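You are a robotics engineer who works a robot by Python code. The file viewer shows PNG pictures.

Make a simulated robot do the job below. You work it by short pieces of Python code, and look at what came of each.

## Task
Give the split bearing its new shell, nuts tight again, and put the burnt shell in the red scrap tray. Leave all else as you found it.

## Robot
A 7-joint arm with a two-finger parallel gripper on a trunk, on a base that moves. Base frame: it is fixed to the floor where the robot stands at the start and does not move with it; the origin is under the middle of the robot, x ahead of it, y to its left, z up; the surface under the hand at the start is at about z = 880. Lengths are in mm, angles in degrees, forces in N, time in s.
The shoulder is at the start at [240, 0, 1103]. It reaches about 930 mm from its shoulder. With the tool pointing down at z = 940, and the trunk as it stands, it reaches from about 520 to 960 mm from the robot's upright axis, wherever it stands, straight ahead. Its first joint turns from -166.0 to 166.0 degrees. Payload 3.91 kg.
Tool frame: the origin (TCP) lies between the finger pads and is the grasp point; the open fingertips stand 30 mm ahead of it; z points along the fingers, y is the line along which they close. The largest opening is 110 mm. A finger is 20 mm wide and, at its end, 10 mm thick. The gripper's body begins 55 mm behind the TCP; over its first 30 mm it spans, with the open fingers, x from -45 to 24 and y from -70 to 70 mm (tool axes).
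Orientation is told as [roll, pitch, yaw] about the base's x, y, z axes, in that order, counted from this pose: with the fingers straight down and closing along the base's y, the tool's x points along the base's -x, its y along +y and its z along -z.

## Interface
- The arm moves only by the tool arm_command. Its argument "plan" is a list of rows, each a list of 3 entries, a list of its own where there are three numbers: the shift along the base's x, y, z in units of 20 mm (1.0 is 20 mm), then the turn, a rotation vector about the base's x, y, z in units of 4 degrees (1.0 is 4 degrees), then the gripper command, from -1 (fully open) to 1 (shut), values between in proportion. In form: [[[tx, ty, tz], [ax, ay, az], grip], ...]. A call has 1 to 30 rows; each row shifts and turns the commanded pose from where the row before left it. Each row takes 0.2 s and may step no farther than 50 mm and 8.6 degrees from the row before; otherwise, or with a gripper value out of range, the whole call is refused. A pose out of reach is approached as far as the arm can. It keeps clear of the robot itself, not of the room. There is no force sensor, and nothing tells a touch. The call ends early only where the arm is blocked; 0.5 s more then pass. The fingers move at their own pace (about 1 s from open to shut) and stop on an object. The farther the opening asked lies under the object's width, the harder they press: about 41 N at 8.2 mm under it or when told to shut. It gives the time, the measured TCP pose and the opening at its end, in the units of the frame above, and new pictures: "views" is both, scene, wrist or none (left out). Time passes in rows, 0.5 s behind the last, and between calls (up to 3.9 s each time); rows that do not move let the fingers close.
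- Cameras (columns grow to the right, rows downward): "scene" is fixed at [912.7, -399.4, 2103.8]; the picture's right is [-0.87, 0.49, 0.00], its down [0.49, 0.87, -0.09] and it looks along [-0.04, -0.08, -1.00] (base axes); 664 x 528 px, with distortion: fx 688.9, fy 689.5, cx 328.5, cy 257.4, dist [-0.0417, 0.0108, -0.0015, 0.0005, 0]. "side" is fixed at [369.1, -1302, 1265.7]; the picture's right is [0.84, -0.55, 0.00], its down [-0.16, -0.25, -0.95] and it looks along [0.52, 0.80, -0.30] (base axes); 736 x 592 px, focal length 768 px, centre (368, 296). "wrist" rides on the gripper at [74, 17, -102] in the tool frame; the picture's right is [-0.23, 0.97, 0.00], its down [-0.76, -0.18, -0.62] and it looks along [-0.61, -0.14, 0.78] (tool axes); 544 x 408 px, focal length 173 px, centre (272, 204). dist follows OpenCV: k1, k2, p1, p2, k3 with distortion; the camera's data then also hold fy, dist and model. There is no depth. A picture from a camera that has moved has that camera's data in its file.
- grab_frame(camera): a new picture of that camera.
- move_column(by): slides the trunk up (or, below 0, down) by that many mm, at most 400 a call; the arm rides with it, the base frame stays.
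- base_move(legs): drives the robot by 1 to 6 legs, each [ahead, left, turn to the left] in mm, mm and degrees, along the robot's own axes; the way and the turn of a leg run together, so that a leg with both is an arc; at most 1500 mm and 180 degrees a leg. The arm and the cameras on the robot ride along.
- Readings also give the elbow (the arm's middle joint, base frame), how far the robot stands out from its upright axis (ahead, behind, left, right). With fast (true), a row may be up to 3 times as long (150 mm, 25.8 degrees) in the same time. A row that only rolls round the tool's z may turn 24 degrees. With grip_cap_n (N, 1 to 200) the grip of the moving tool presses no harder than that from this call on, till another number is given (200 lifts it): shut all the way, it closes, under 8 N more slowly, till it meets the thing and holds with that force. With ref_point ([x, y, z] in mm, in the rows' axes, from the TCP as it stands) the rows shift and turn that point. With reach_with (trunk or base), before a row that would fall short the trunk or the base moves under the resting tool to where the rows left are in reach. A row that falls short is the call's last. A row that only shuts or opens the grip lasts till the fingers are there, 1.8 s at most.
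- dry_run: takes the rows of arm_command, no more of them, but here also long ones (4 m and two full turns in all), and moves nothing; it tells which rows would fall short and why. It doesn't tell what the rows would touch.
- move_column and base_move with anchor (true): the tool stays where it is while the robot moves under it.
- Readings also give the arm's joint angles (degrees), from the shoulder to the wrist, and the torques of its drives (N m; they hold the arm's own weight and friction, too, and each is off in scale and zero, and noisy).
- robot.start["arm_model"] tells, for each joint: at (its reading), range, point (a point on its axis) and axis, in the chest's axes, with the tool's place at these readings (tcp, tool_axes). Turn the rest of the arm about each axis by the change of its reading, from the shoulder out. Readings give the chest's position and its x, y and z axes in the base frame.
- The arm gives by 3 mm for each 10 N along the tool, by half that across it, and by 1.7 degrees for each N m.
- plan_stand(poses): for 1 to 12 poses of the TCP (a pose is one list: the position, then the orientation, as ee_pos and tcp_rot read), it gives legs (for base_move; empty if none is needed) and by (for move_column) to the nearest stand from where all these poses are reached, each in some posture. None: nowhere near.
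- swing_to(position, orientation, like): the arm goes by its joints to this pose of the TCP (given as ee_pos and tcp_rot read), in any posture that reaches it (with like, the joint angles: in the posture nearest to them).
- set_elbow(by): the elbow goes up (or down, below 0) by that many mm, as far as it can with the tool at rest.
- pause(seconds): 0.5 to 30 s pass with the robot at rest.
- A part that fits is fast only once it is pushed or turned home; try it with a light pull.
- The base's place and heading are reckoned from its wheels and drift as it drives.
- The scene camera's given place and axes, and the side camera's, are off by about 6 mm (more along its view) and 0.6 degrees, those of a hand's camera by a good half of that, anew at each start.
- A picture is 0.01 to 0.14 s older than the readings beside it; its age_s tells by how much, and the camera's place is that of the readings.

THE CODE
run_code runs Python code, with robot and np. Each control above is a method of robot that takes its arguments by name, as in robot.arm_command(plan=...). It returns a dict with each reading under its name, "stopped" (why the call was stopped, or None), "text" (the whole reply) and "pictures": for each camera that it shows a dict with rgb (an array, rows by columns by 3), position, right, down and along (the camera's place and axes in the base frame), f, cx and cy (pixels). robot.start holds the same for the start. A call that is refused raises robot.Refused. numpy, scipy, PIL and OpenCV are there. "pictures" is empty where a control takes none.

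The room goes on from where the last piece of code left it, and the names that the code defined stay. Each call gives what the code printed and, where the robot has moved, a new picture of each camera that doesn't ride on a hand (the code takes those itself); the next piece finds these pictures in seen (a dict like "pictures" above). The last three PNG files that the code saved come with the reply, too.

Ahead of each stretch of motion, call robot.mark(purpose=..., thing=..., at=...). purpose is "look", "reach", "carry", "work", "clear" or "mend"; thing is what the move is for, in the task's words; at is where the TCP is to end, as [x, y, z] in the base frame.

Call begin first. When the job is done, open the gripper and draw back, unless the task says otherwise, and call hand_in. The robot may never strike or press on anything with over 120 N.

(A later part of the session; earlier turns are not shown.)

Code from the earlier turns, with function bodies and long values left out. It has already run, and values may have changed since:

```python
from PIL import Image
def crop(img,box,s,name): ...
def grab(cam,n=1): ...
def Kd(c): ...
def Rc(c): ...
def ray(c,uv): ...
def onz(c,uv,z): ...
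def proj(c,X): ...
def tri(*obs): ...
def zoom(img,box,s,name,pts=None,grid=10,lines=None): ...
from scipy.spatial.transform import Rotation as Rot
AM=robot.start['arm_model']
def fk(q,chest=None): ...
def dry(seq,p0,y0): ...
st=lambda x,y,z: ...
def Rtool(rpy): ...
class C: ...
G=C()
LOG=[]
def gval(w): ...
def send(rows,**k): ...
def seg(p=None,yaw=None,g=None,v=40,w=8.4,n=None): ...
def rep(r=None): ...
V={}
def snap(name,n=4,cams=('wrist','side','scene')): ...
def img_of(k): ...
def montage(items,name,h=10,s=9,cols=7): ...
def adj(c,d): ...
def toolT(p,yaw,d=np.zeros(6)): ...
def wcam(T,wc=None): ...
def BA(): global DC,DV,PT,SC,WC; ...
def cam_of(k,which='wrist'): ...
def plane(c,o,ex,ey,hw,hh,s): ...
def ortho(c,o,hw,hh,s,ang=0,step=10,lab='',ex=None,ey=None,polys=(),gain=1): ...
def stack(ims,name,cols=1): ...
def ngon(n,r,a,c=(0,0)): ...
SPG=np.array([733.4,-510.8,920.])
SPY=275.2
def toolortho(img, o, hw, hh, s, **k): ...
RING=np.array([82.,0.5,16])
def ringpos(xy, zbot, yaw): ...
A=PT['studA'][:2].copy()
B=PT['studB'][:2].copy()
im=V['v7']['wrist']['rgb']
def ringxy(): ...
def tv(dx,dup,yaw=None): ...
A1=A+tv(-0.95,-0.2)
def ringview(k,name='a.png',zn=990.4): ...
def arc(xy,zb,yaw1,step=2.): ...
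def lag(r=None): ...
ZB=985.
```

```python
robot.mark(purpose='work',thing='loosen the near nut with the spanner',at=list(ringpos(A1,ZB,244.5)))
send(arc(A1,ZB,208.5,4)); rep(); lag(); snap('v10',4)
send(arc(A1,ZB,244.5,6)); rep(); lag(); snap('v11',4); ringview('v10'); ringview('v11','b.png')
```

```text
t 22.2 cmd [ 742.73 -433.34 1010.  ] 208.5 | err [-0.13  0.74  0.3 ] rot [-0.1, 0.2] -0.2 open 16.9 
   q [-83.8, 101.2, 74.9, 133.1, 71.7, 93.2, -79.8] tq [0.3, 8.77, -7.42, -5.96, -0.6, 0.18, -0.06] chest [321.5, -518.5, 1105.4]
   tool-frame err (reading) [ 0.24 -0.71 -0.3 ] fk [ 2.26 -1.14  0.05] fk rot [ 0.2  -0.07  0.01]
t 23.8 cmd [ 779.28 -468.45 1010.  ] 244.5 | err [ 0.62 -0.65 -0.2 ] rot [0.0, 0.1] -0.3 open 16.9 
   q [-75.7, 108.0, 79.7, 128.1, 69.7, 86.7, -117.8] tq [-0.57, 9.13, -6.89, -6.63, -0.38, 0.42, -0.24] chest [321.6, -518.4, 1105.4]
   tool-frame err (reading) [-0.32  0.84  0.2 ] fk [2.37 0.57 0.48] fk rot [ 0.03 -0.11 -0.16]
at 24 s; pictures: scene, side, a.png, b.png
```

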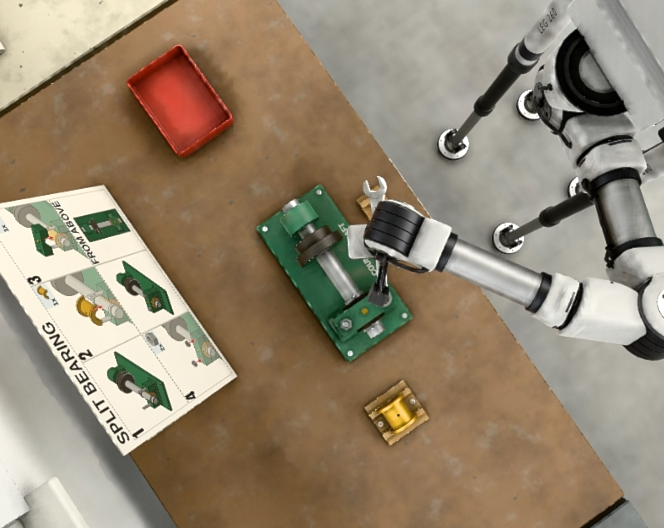

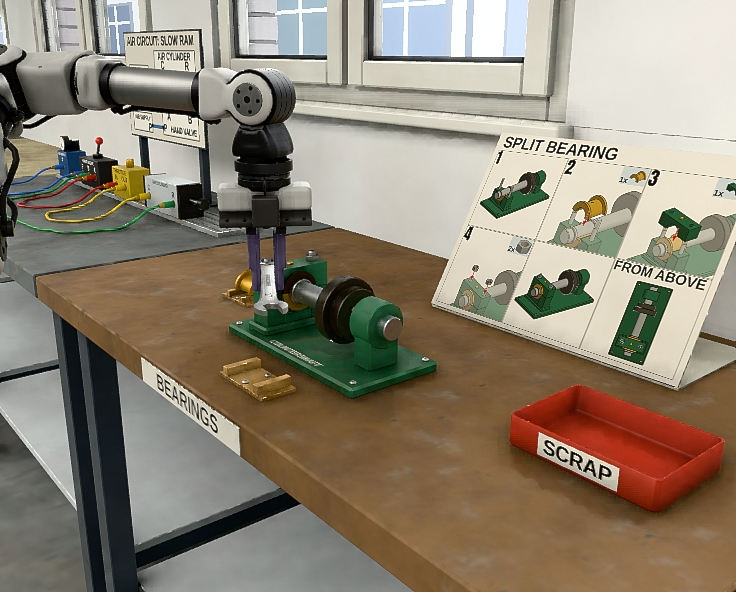

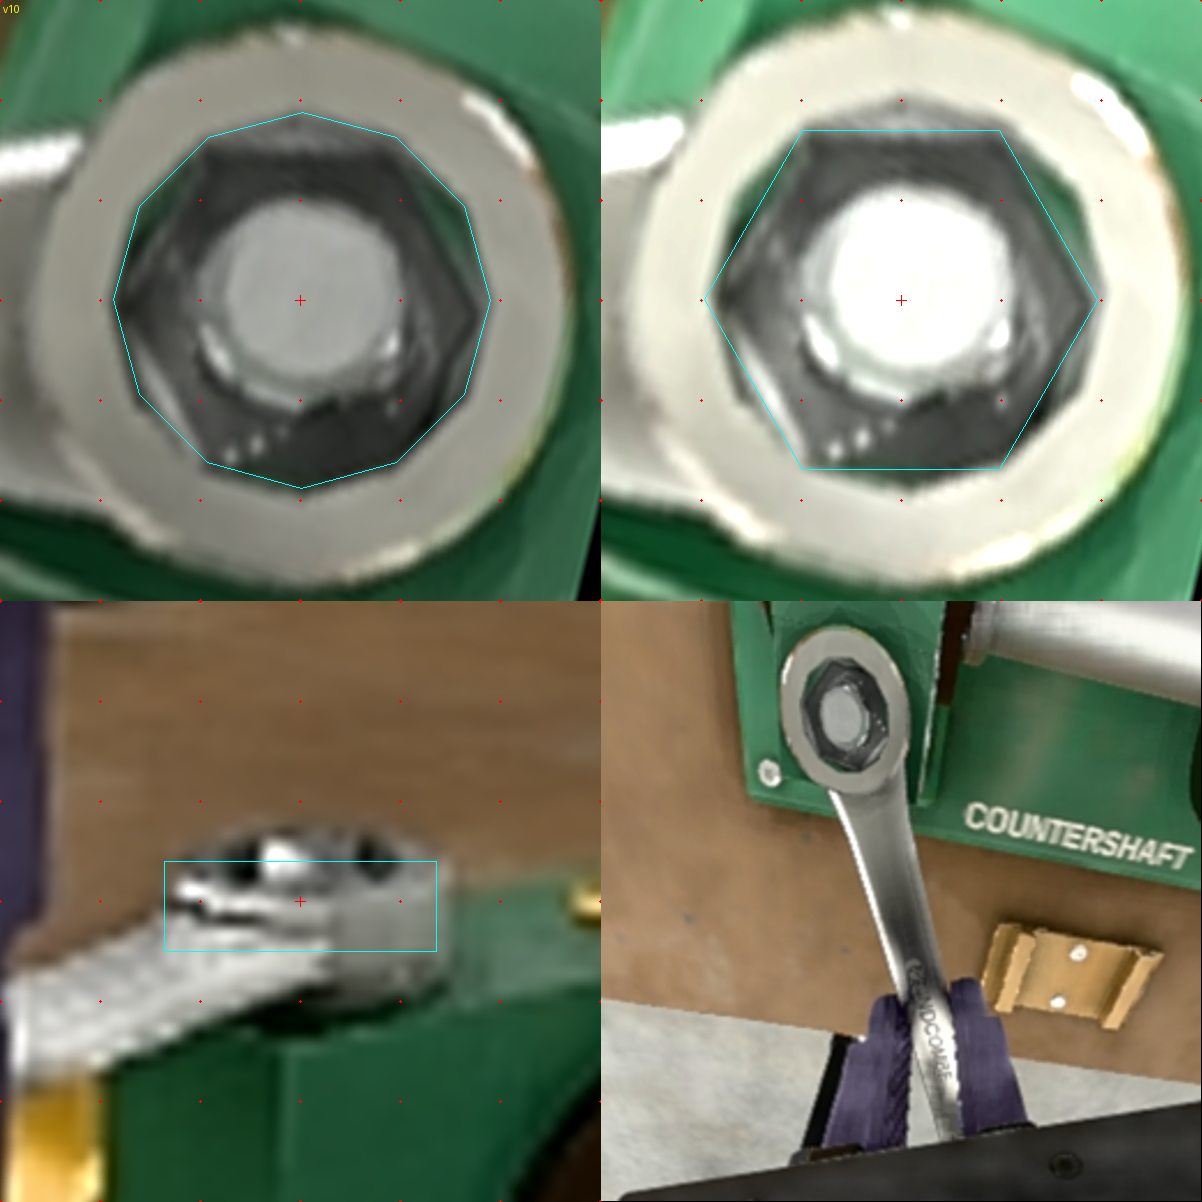

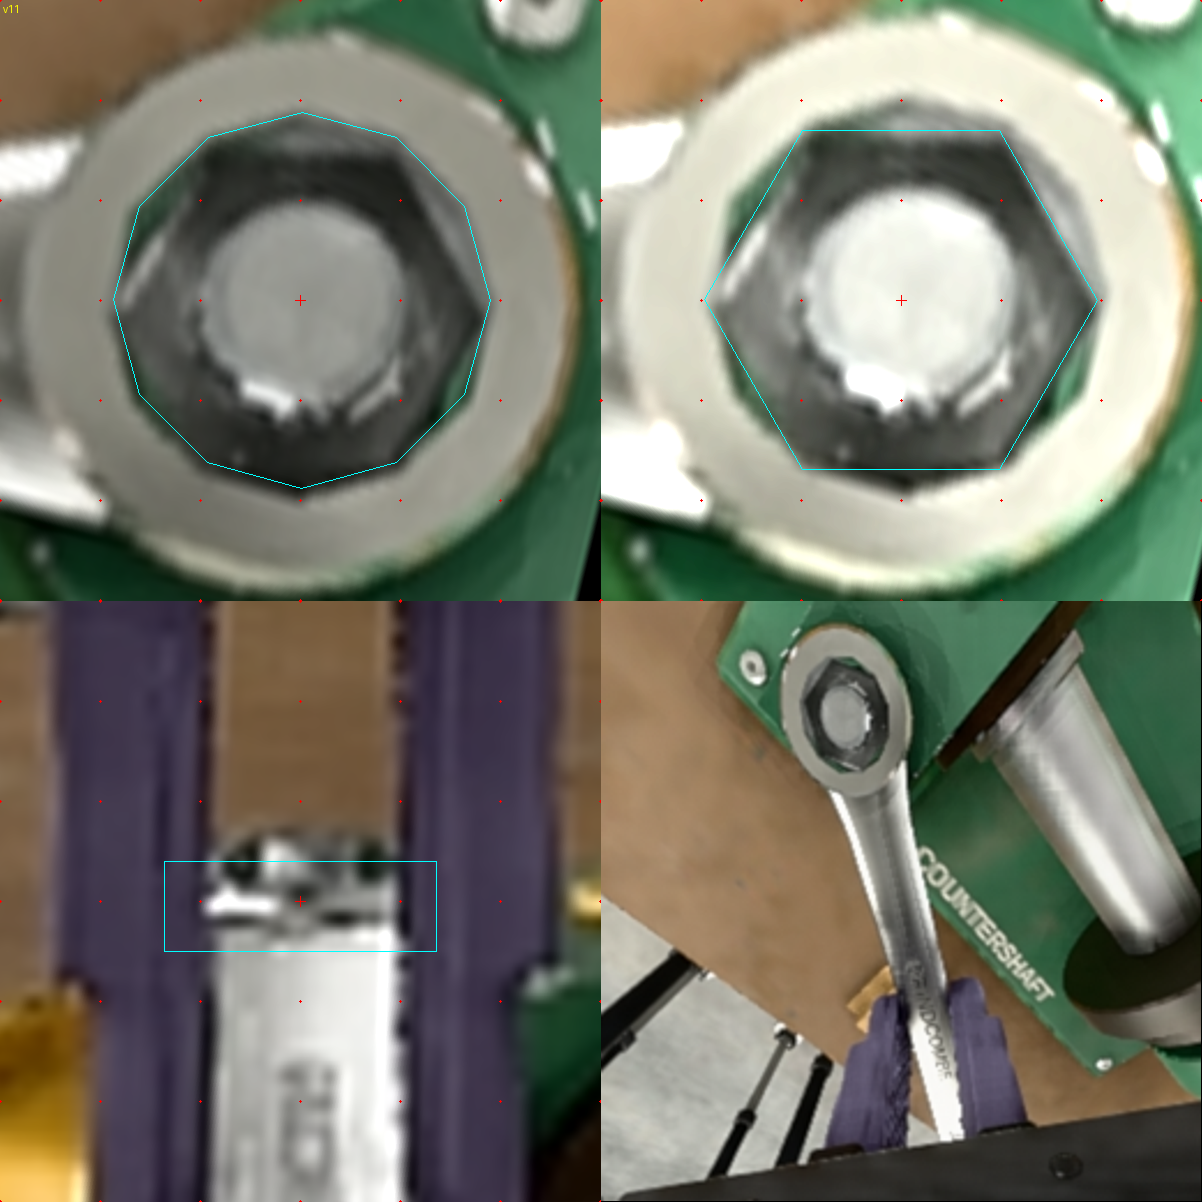

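```python
B1=B+[-0.5,-0.3]
robot.mark(purpose='carry',thing='spanner to the far nut',at=list(ringpos(B1,ZB,64.5)))
send(seg(ringpos(A1,993,244.5),n=2)+seg(ringpos(A1,1010,244.5),n=1)); rep(); snap('v12',6)
def carry(xy0,xy1,zb0,zb1,y1,bump=0):
    rows=[];y0=G.yaw;n=int(np.ceil(abs(y1-y0)/8.4))
    p0=ringpos(xy0,zb0,y0);p1=ringpos(xy1,zb1,y1)
    for i in range(1,n+1):
        t=i/n; rows+=seg(p0+(p1-p0)*t+[0,0,bump*np.sin(np.pi*t)],y0+(y1-y0)*t,n=1)
    return rows
ringview('v12')
```

```text
t 24.9 cmd [ 779.28 -468.45 1035.  ] 244.5 | err [ 0.52  1.95 -0.3 ] rot [0.0, -0.1] -0.1 open 16.9 
   q [-76.2, 109.5, 76.5, 126.6, 66.4, 88.7, -117.0] tq [0.85, 9.12, -7.61, -7.61, -0.03, -0.09, 0.05] chest [321.6, -518.3, 1105.4]
at 25 s; pictures: scene, side, a.png
```

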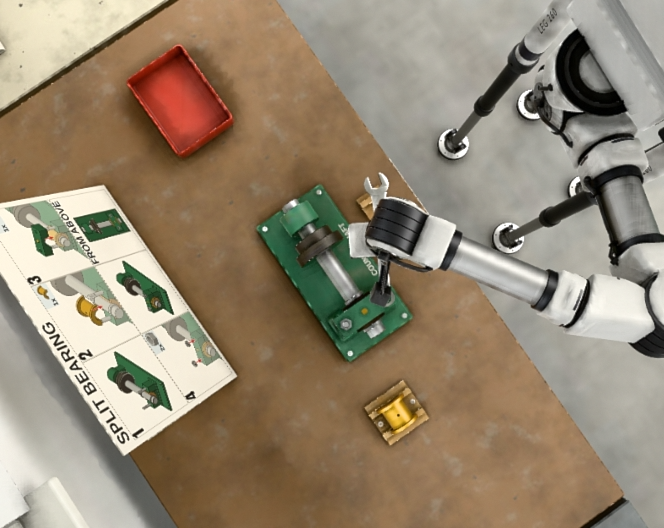

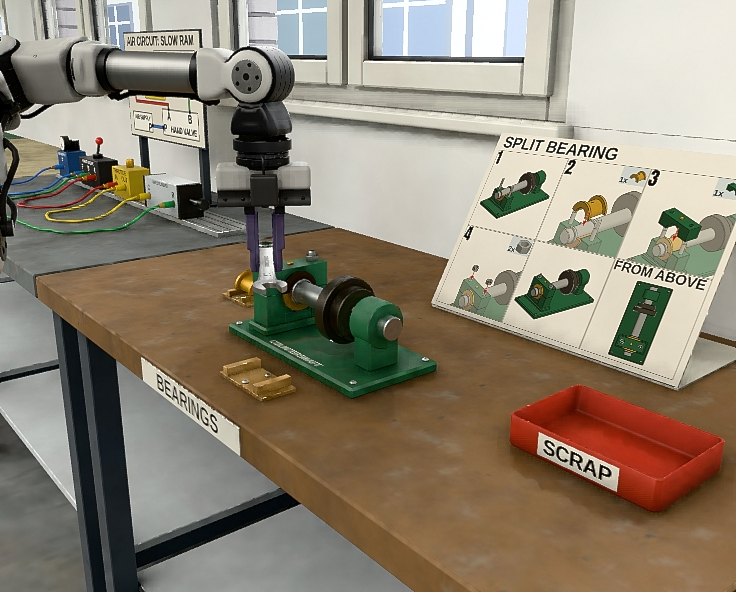

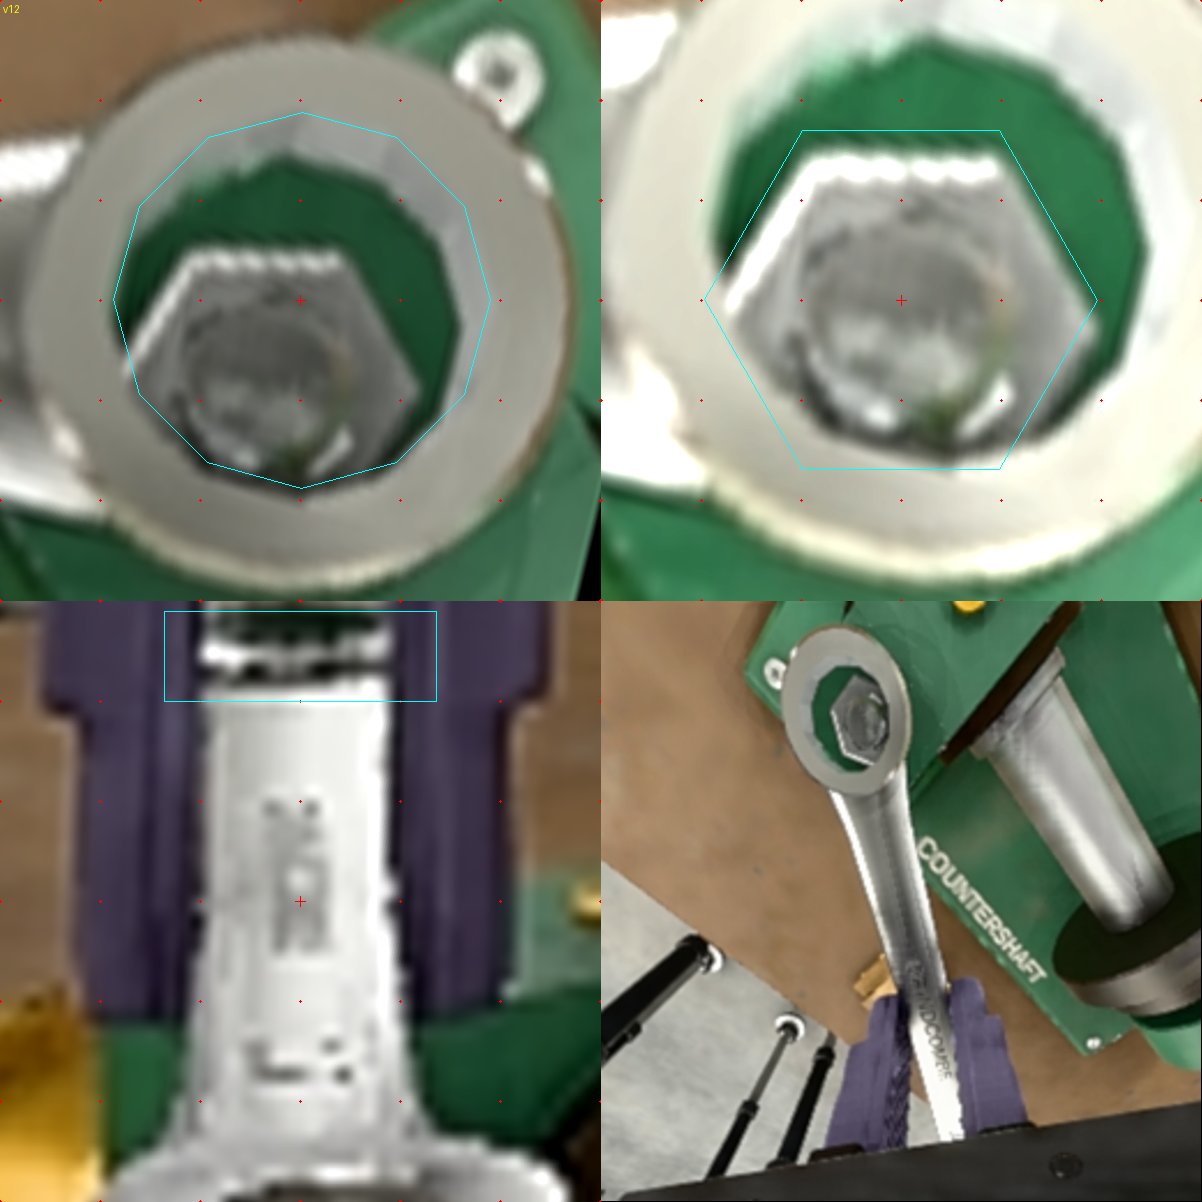

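```python
B1=B+[0.0,-0.3]
send(carry(A1,B1,1010,1010,64.5,8)+seg(ringpos(B1,1000,64.5),n=2)); rep(); snap('v13',6); ringview('v13')
zoom(V['v13']['side'],(240,235,340,300),11,'b.png')
```

```text
t 30.0 cmd [ 925.16 -313.94 1025.  ] 64.5 | err [-0.46  1.24 -0.8 ] rot [-0.2, 0.1] -0.1 open 16.9 
   q [-67.9, 98.6, 79.9, 89.7, 81.2, 99.9, 92.1] tq [-0.01, 13.54, -8.89, -3.58, -0.07, -0.15, -0.09] chest [319.9, -517.8, 1102.3]
at 30 s; pictures: scene, side, a.png, b.png
```

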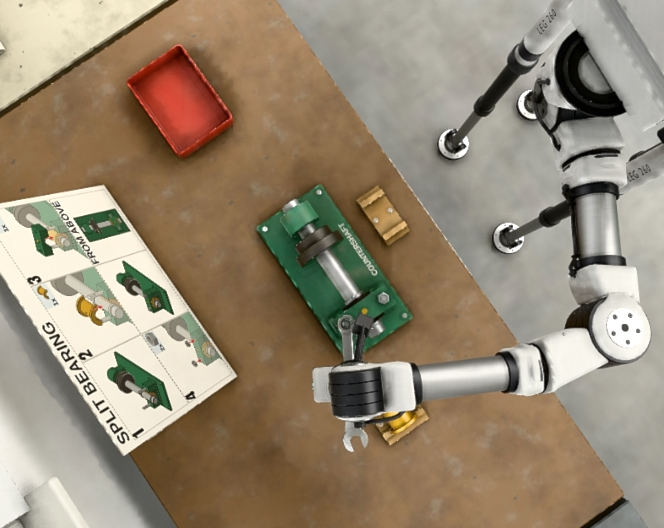

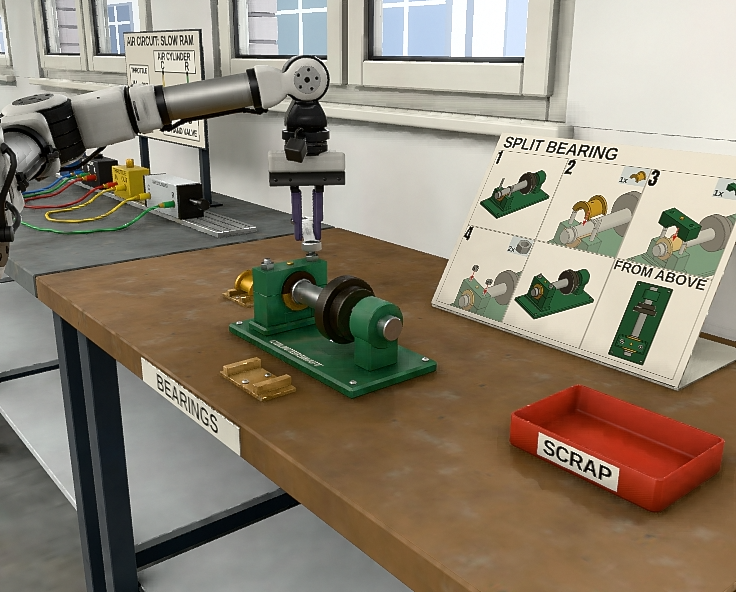

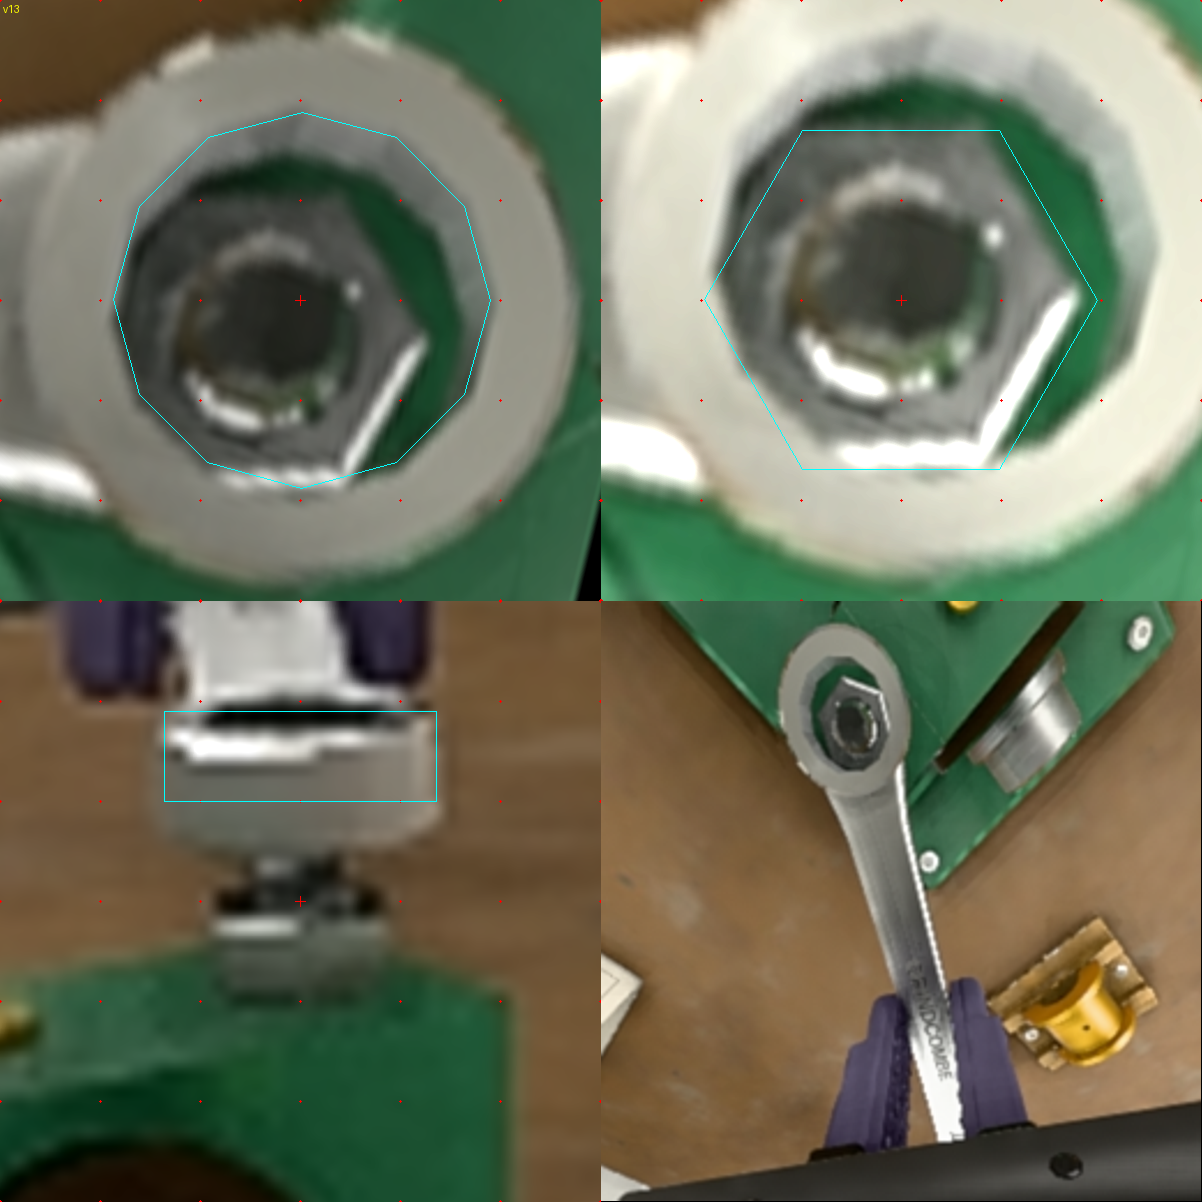

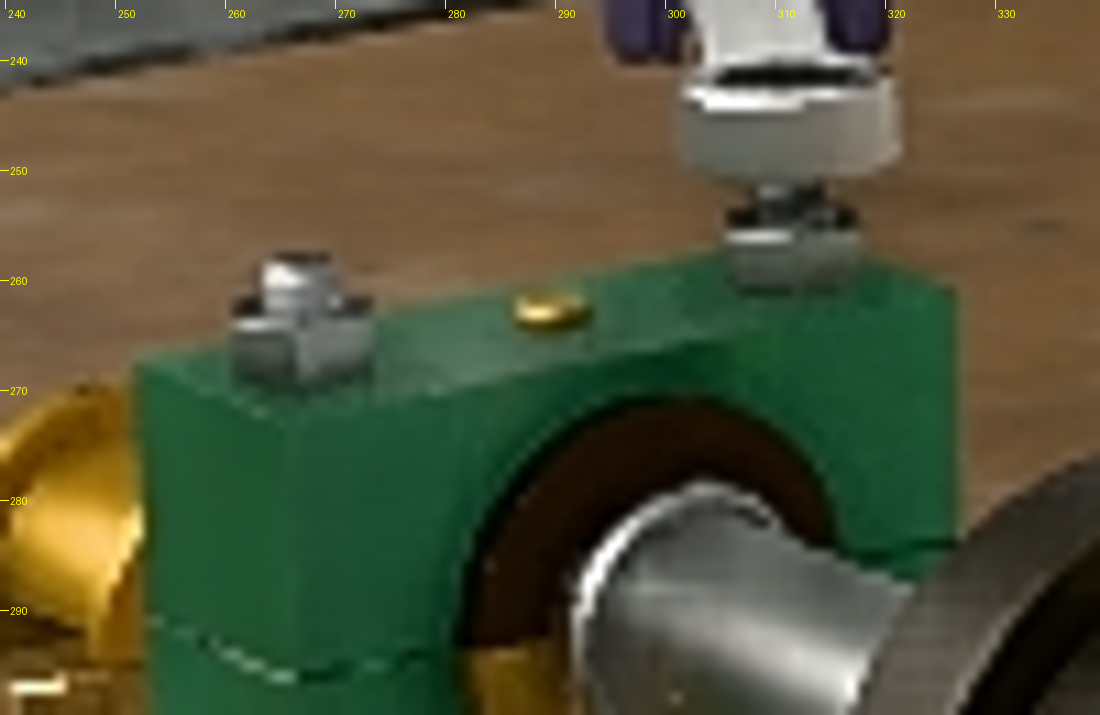

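```python
B2=B1+tv(-0.6,0.3); print(B2)
robot.mark(purpose='work',thing='loosen the far nut with the spanner',at=list(ringpos(B2,ZB,124.5)))
send(seg(ringpos(B2,993,64.5),n=2)+seg(ringpos(B2,ZB,64.5),n=3)); rep(); lag(); snap('v14',4); ringview('v14')
```

```text
[ 889.94 -387.33]
t 31.3 cmd [ 925.69 -313.53 1010.  ] 64.5 | err [ 0.81  1.83 -1.3 ] rot [-0.2, 0.1] -0.1 open 16.9 
   q [-68.2, 97.5, 81.0, 90.4, 82.2, 98.7, 91.9] tq [-0.01, 13.26, -9.14, -4.87, -0.04, 0.11, 0.01] chest [320.0, -517.8, 1102.3]
   tool-frame err (reading) [-2.    0.06  1.3 ] fk [-3.23  2.61  0.02] fk rot [-0.2  -0.1   0.19]
at 31 s; pictures: scene, side, a.png
```

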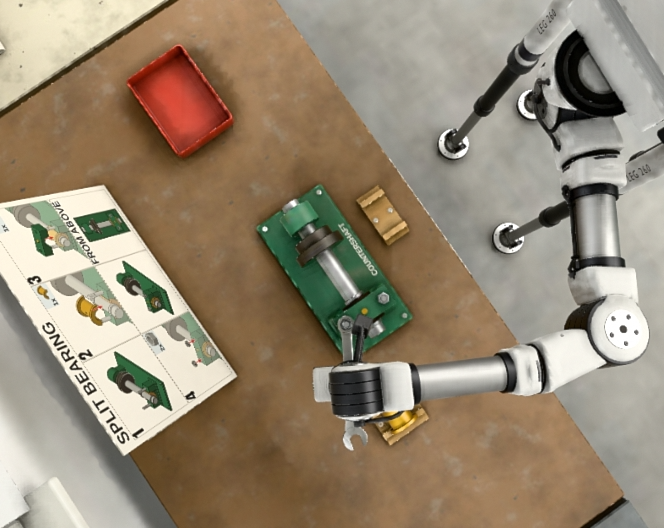

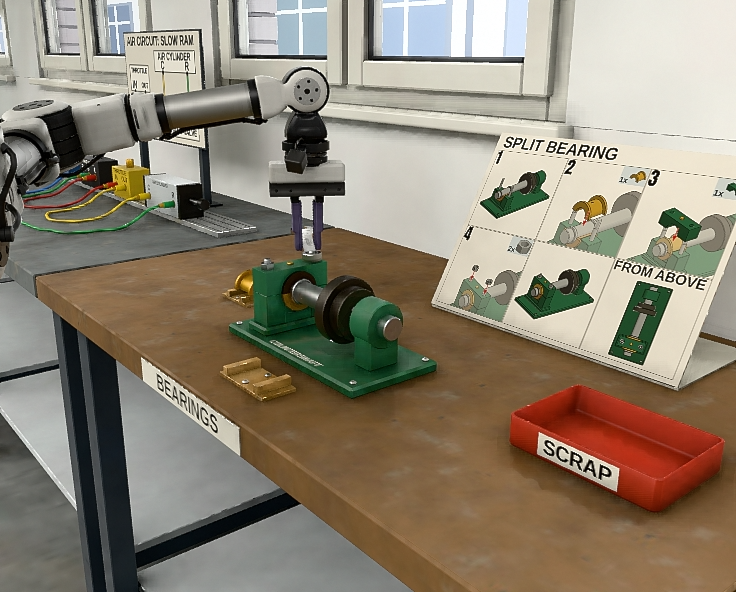

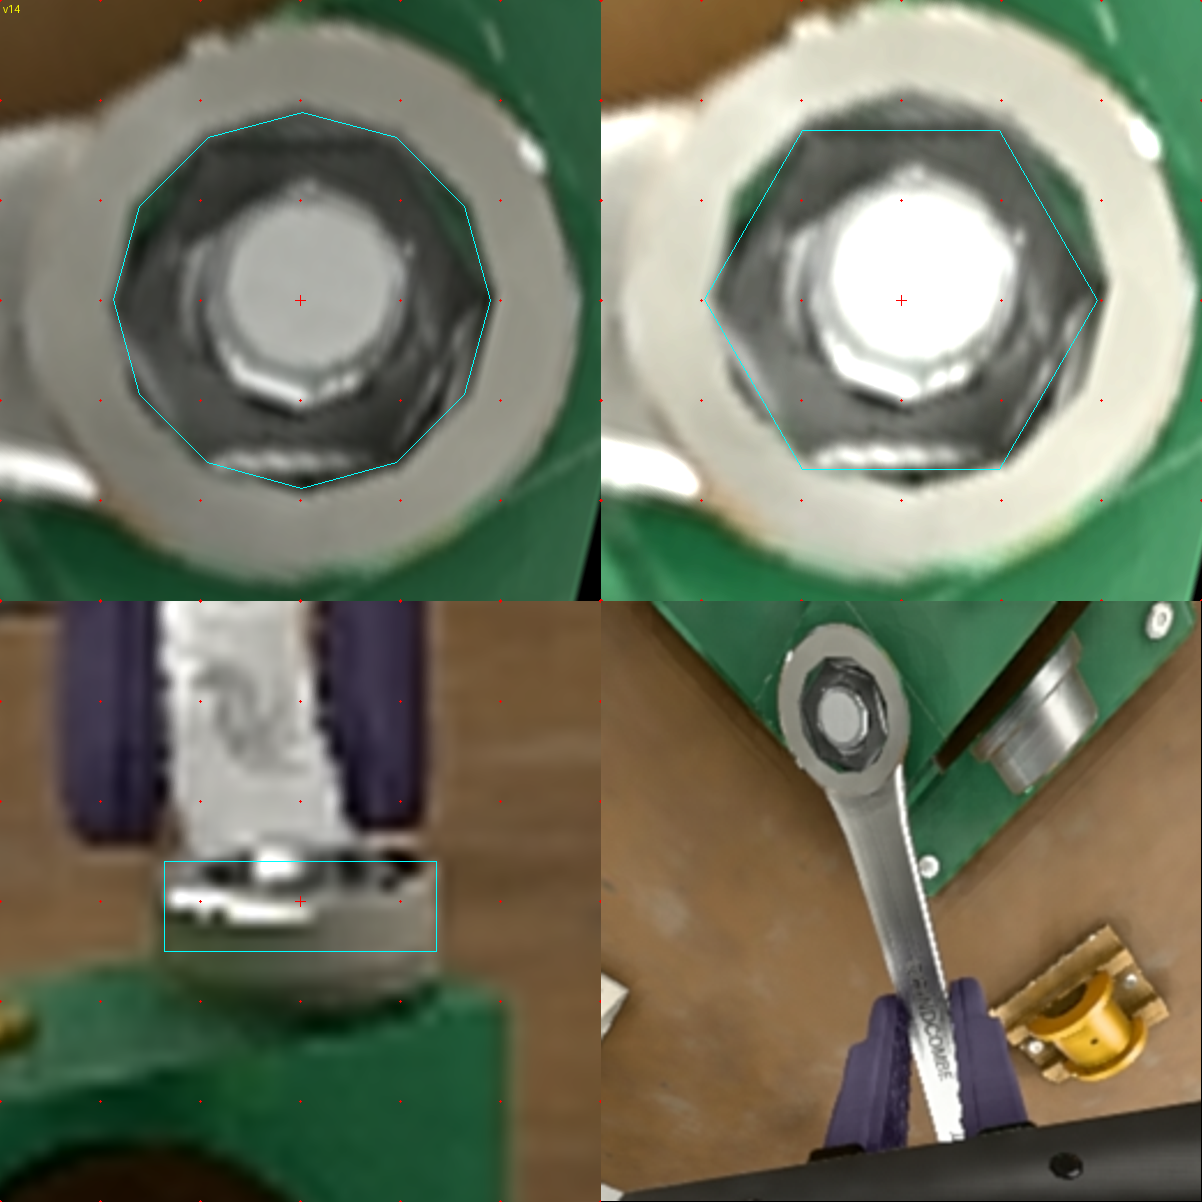

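```python
for i,y in enumerate((66.5,68.5,71,75)):
    send(arc(B2,ZB,y,2.5)); rep(); lag(); snap('b%d'%i,3,('wrist',))
send(arc(B2,ZB,124.5,6)); rep(); lag(); snap('v15',4); ringview('v15')
stack([toolortho(V[k]['wrist']['rgb'],[82,0.5,28],30,30,7,step=10,lab=k) for k in('v14','b0','b1','b2','b3','v15')],'b.png',3)
```

```text
t 31.9 cmd [ 923.1  -312.33 1010.  ] 66.5 | err [-0.7   0.03 -1.5 ] rot [0.3, 0.1] -0.1 open 16.9 
   q [-68.4, 97.7, 81.1, 90.7, 82.1, 98.9, 90.0] tq [0.25, 14.54, -9.14, -4.11, -0.23, 0.05, -0.02] chest [320.0, -517.7, 1102.3]
   tool-frame err (reading) [0.25 0.65 1.5 ] fk [-3.01  1.94 -0.4 ] fk rot [ 0.07  0.16 -0.01]
t 32.6 cmd [ 920.46 -311.22 1010.  ] 68.5 | err [ 0.24  1.42 -0.8 ] rot [-0.1, -0.5] -0.3 open 16.9 
   q [-69.0, 97.8, 81.1, 91.5, 82.2, 98.7, 88.0] tq [0.18, 13.18, -8.15, -2.99, -0.71, 0.35, -0.02] chest [320.1, -517.7, 1102.3]
   tool-frame err (reading) [-1.41  0.3   0.8 ] fk [-3.06  2.08 -0.44] fk rot [ 0.33 -0.05 -0.18]
t 33.0 cmd [ 917.11 -309.96 1010.  ] 71.0 | err [ 0.29  1.76 -1.2 ] rot [0.0, -0.1] -0.2 open 16.9 
   q [-69.5, 97.9, 81.1, 92.0, 81.9, 98.7, 85.3] tq [0.71, 13.93, -8.54, -2.77, -0.92, 0.39, 0.03] chest [320.0, -517.6, 1102.3]
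   tool-frame err (reading) [-1.76  0.3   1.2 ] fk [-2.88  1.84 -0.69] fk rot [ 0.25  0.07 -0.01]
t 33.8 cmd [ 911.65 -308.25 1010.  ] 75.0 | err [ 1.45  2.05 -1.7 ] rot [0.0, -0.3] -0.2 open 16.9 
   q [-70.6, 98.0, 81.1, 93.2, 81.8, 98.4, 81.1] tq [1.04, 13.56, -8.22, -3.43, -0.76, 0.46, 0.1] chest [320.1, -517.7, 1102.3]
   tool-frame err (reading) [-2.36 -0.87  1.7 ] fk [-3.65  1.92 -0.35] fk rot [ 0.36 -0.11  0.1 ]
t 36.0 cmd [ 843.91 -319.47 1010.  ] 124.5 | err [-0.11  1.27 -1.1 ] rot [0.0, 0.0] -0.1 open 16.9 
   q [-80.6, 100.6, 80.8, 107.8, 77.1, 95.4, 26.7] tq [2.11, 11.3, -9.94, -4.5, -0.75, -0.71, 0.05] chest [319.8, -517.5, 1102.3]
   tool-frame err (reading) [-1.11 -0.63  1.1 ] fk [-3.64 -0.4  -0.63] fk rot [0.07 0.   0.13]
at 36 s; pictures: scene, side, a.png, b.png
```

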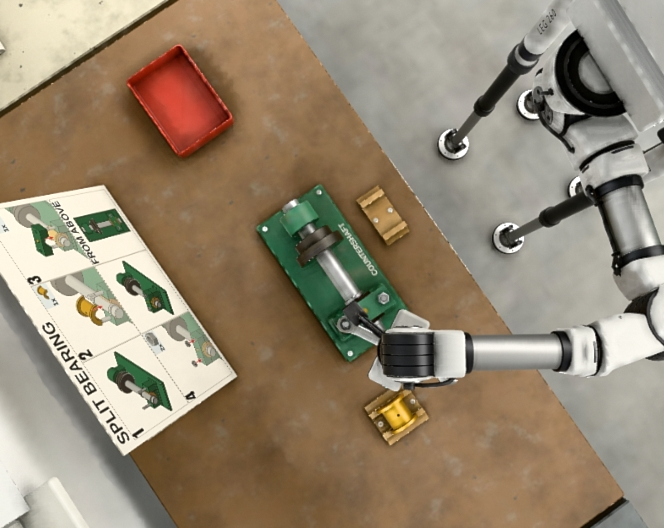

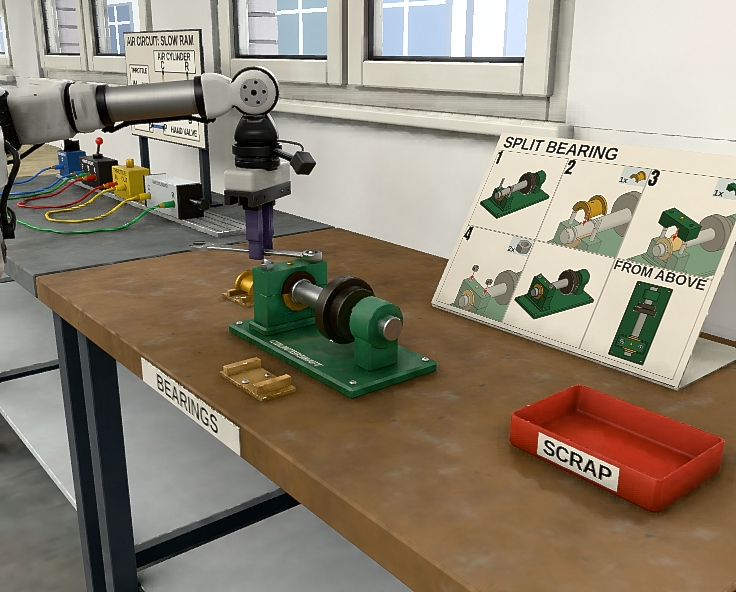

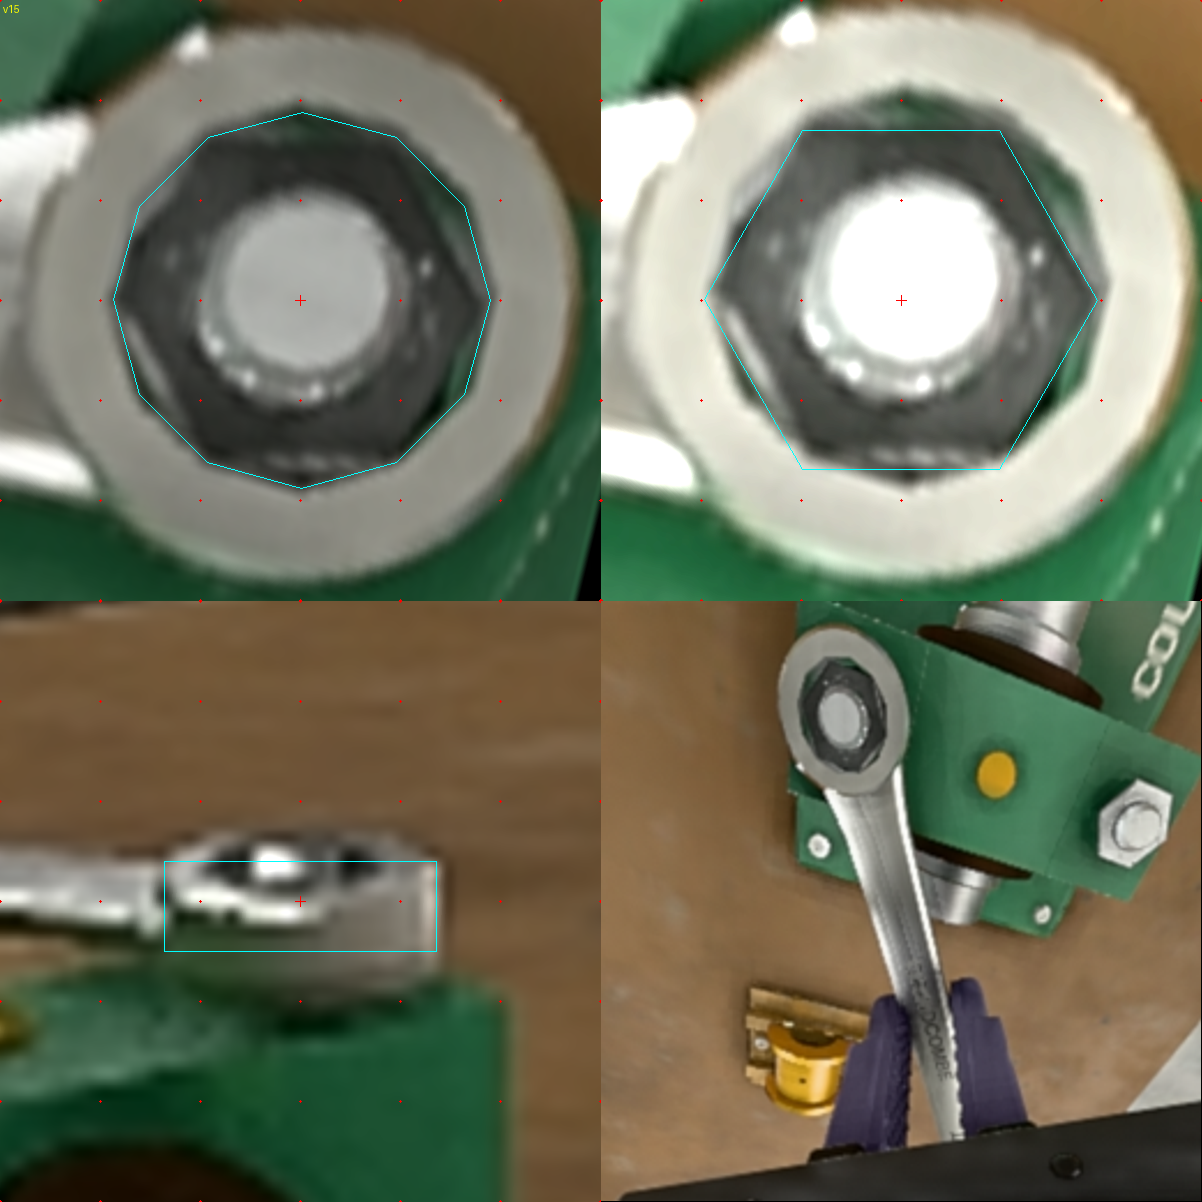

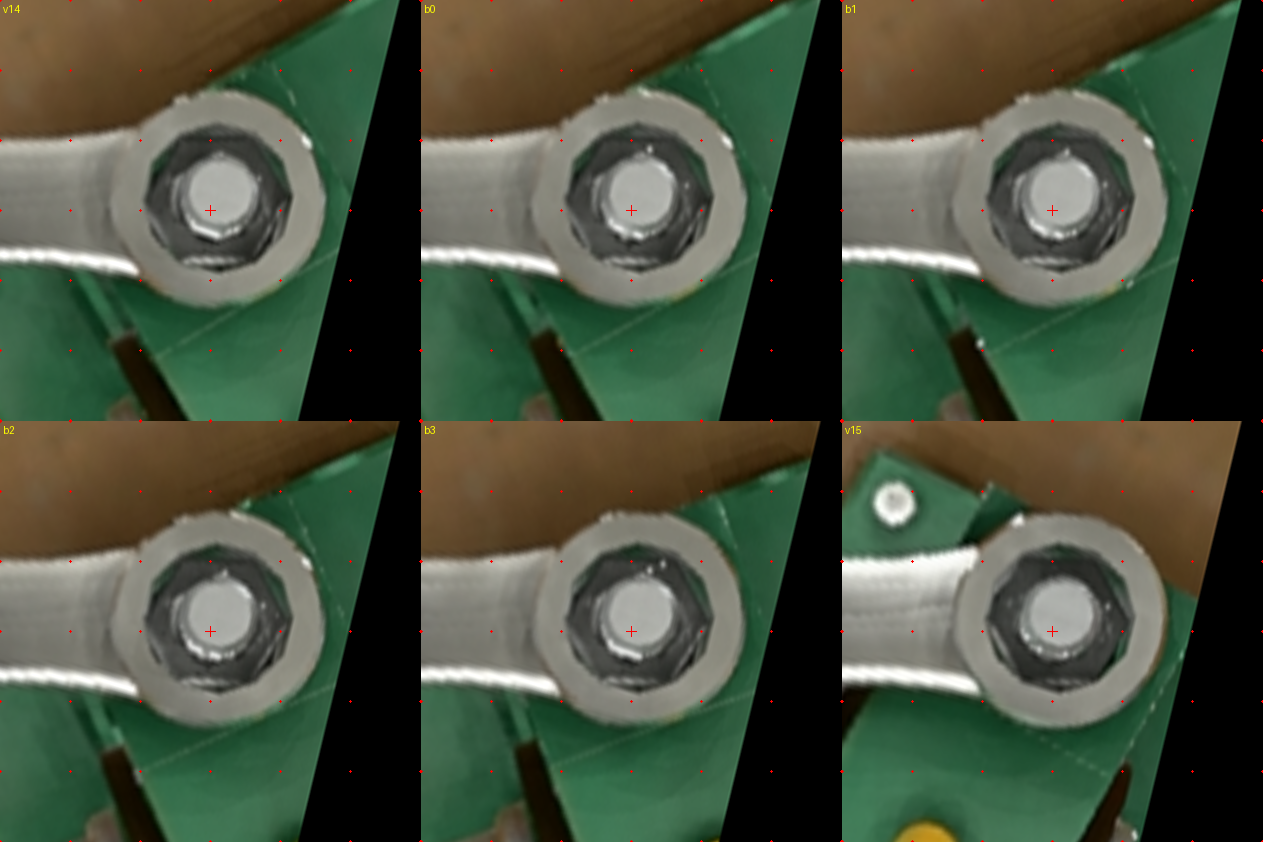

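```python
def jac(q):
    T=np.eye(4);ax=[];pt=[]
    for i in range(7):
        a=np.array(AM['axis'][i]);a/=np.linalg.norm(a);p=np.array(AM['point'][i])
        ax.append(T[:3,:3]@a);pt.append(T[:3,:3]@p+T[:3,3])
        R=Rot.from_rotvec(a*np.radians(q[i]-AM['at'][i])).as_matrix();M=np.eye(4);M[:3,:3]=R;M[:3,3]=p-R@p;T=T@M
    return np.array(ax),np.array(pt),fk(q)
TQ0=np.array([-0.07,-0.1,-0.04])
def force(r,zt=20,tq=None):
    ax,pt,F=jac(r['joint angles']);P_=F[:3,3]+F[:3,2]*zt;J=np.cross(ax,P_-pt)/1000
    t=np.array(r['joint torques'] if tq is None else tq)[4:]-TQ0
    A_=np.c_[J[4:]@F[:3,0],J[4:]@F[:3,1],ax[4:,2]]
    return np.linalg.solve(A_,t)   # applied Fx,Fy (tool axes), Mz (base z)
for L in LOG[4:]: print(L['r']['time'],round(L['yaw'],1),L['p'],force(L['r']))
print([robot.grab_frame(camera='side').get('joint torques') for i in range(3)])
```

```text
14.3 275.2 [ 733.4 -510.8  920. ] [ 0.08  0.11 -0.01]
17.8 184.5 [ 734.17 -400.32 1025.  ] [-0.12 -0.02  0.06]
19.5 184.5 [ 733.24 -400.59 1013.  ] [0.27 0.01 0.04]
21.0 192.5 [ 734.86 -411.92 1010.  ] [-1.24  0.91  0.01]
22.2 208.5 [ 742.73 -433.34 1010.  ] [-2.55 -0.81  0.02]
23.8 244.5 [ 779.28 -468.45 1010.  ] [-0.1  -2.66  0.2 ]
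24.9 244.5 [ 779.28 -468.45 1035.  ] [ 0.17  0.04 -0.09]
30.0 64.5 [ 925.16 -313.94 1025.  ] [ 0.03 -0.22  0.05]
31.3 64.5 [ 925.69 -313.53 1010.  ] [-0.14  0.94 -0.05]
31.9 66.5 [ 923.1  -312.33 1010.  ] [ 0.71  0.67 -0.02]
32.6 68.5 [ 920.46 -311.22 1010.  ] [ 2.79  2.1  -0.02]
33.0 71.0 [ 917.11 -309.96 1010.  ] [ 3.58  2.48 -0.07]
33.8 75.0 [ 911.65 -308.25 1010.  ] [ 2.59  2.93 -0.14]
36.0 124.5 [ 843.91 -319.47 1010.  ] [ 3.77  1.46 -0.09]
[None, None, None]
at 36 s; pictures: none, as the robot has not moved
```

```python
robot.mark(purpose='carry',thing='spanner back to its rest',at=list(SPG))
rows=seg(ringpos(B2,993,124.5),n=2)+seg(ringpos(B2,1012,124.5),n=1)
rows+=seg([742,-490,1037],258)+seg([733.4,-510.8,1005],SPY)+seg(SPG+[0,0,22],v=35)+seg(SPG+[0,0,5],n=1)
print(len(rows)); send(rows); rep(); snap('v16',4)
stack([toolortho(V[k]['wrist']['rgb'],[20,0,V[k]['p'][2]-896.5],80,35,7,step=10,lab=k) for k in('v6','v16')],'a.png'); zoom(V['v16']['side'],(190,290,330,415),8,'c.png')
```

```text
25
t 41.4 cmd [ 733.4 -510.8  925. ] 275.2 | err [ 0.4 -1.  -1.4] rot [-0.2, 0.2] -0.6 open 16.9 
   q [-71.7, 106.3, 90.8, 139.5, 79.7, 77.2, -161.4] tq [0.18, 8.79, -7.36, -4.35, -0.19, -0.12, -0.07] chest [321.0, -519.9, 1102.8]
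at 41 s; pictures: scene, side, a.png, c.png
```

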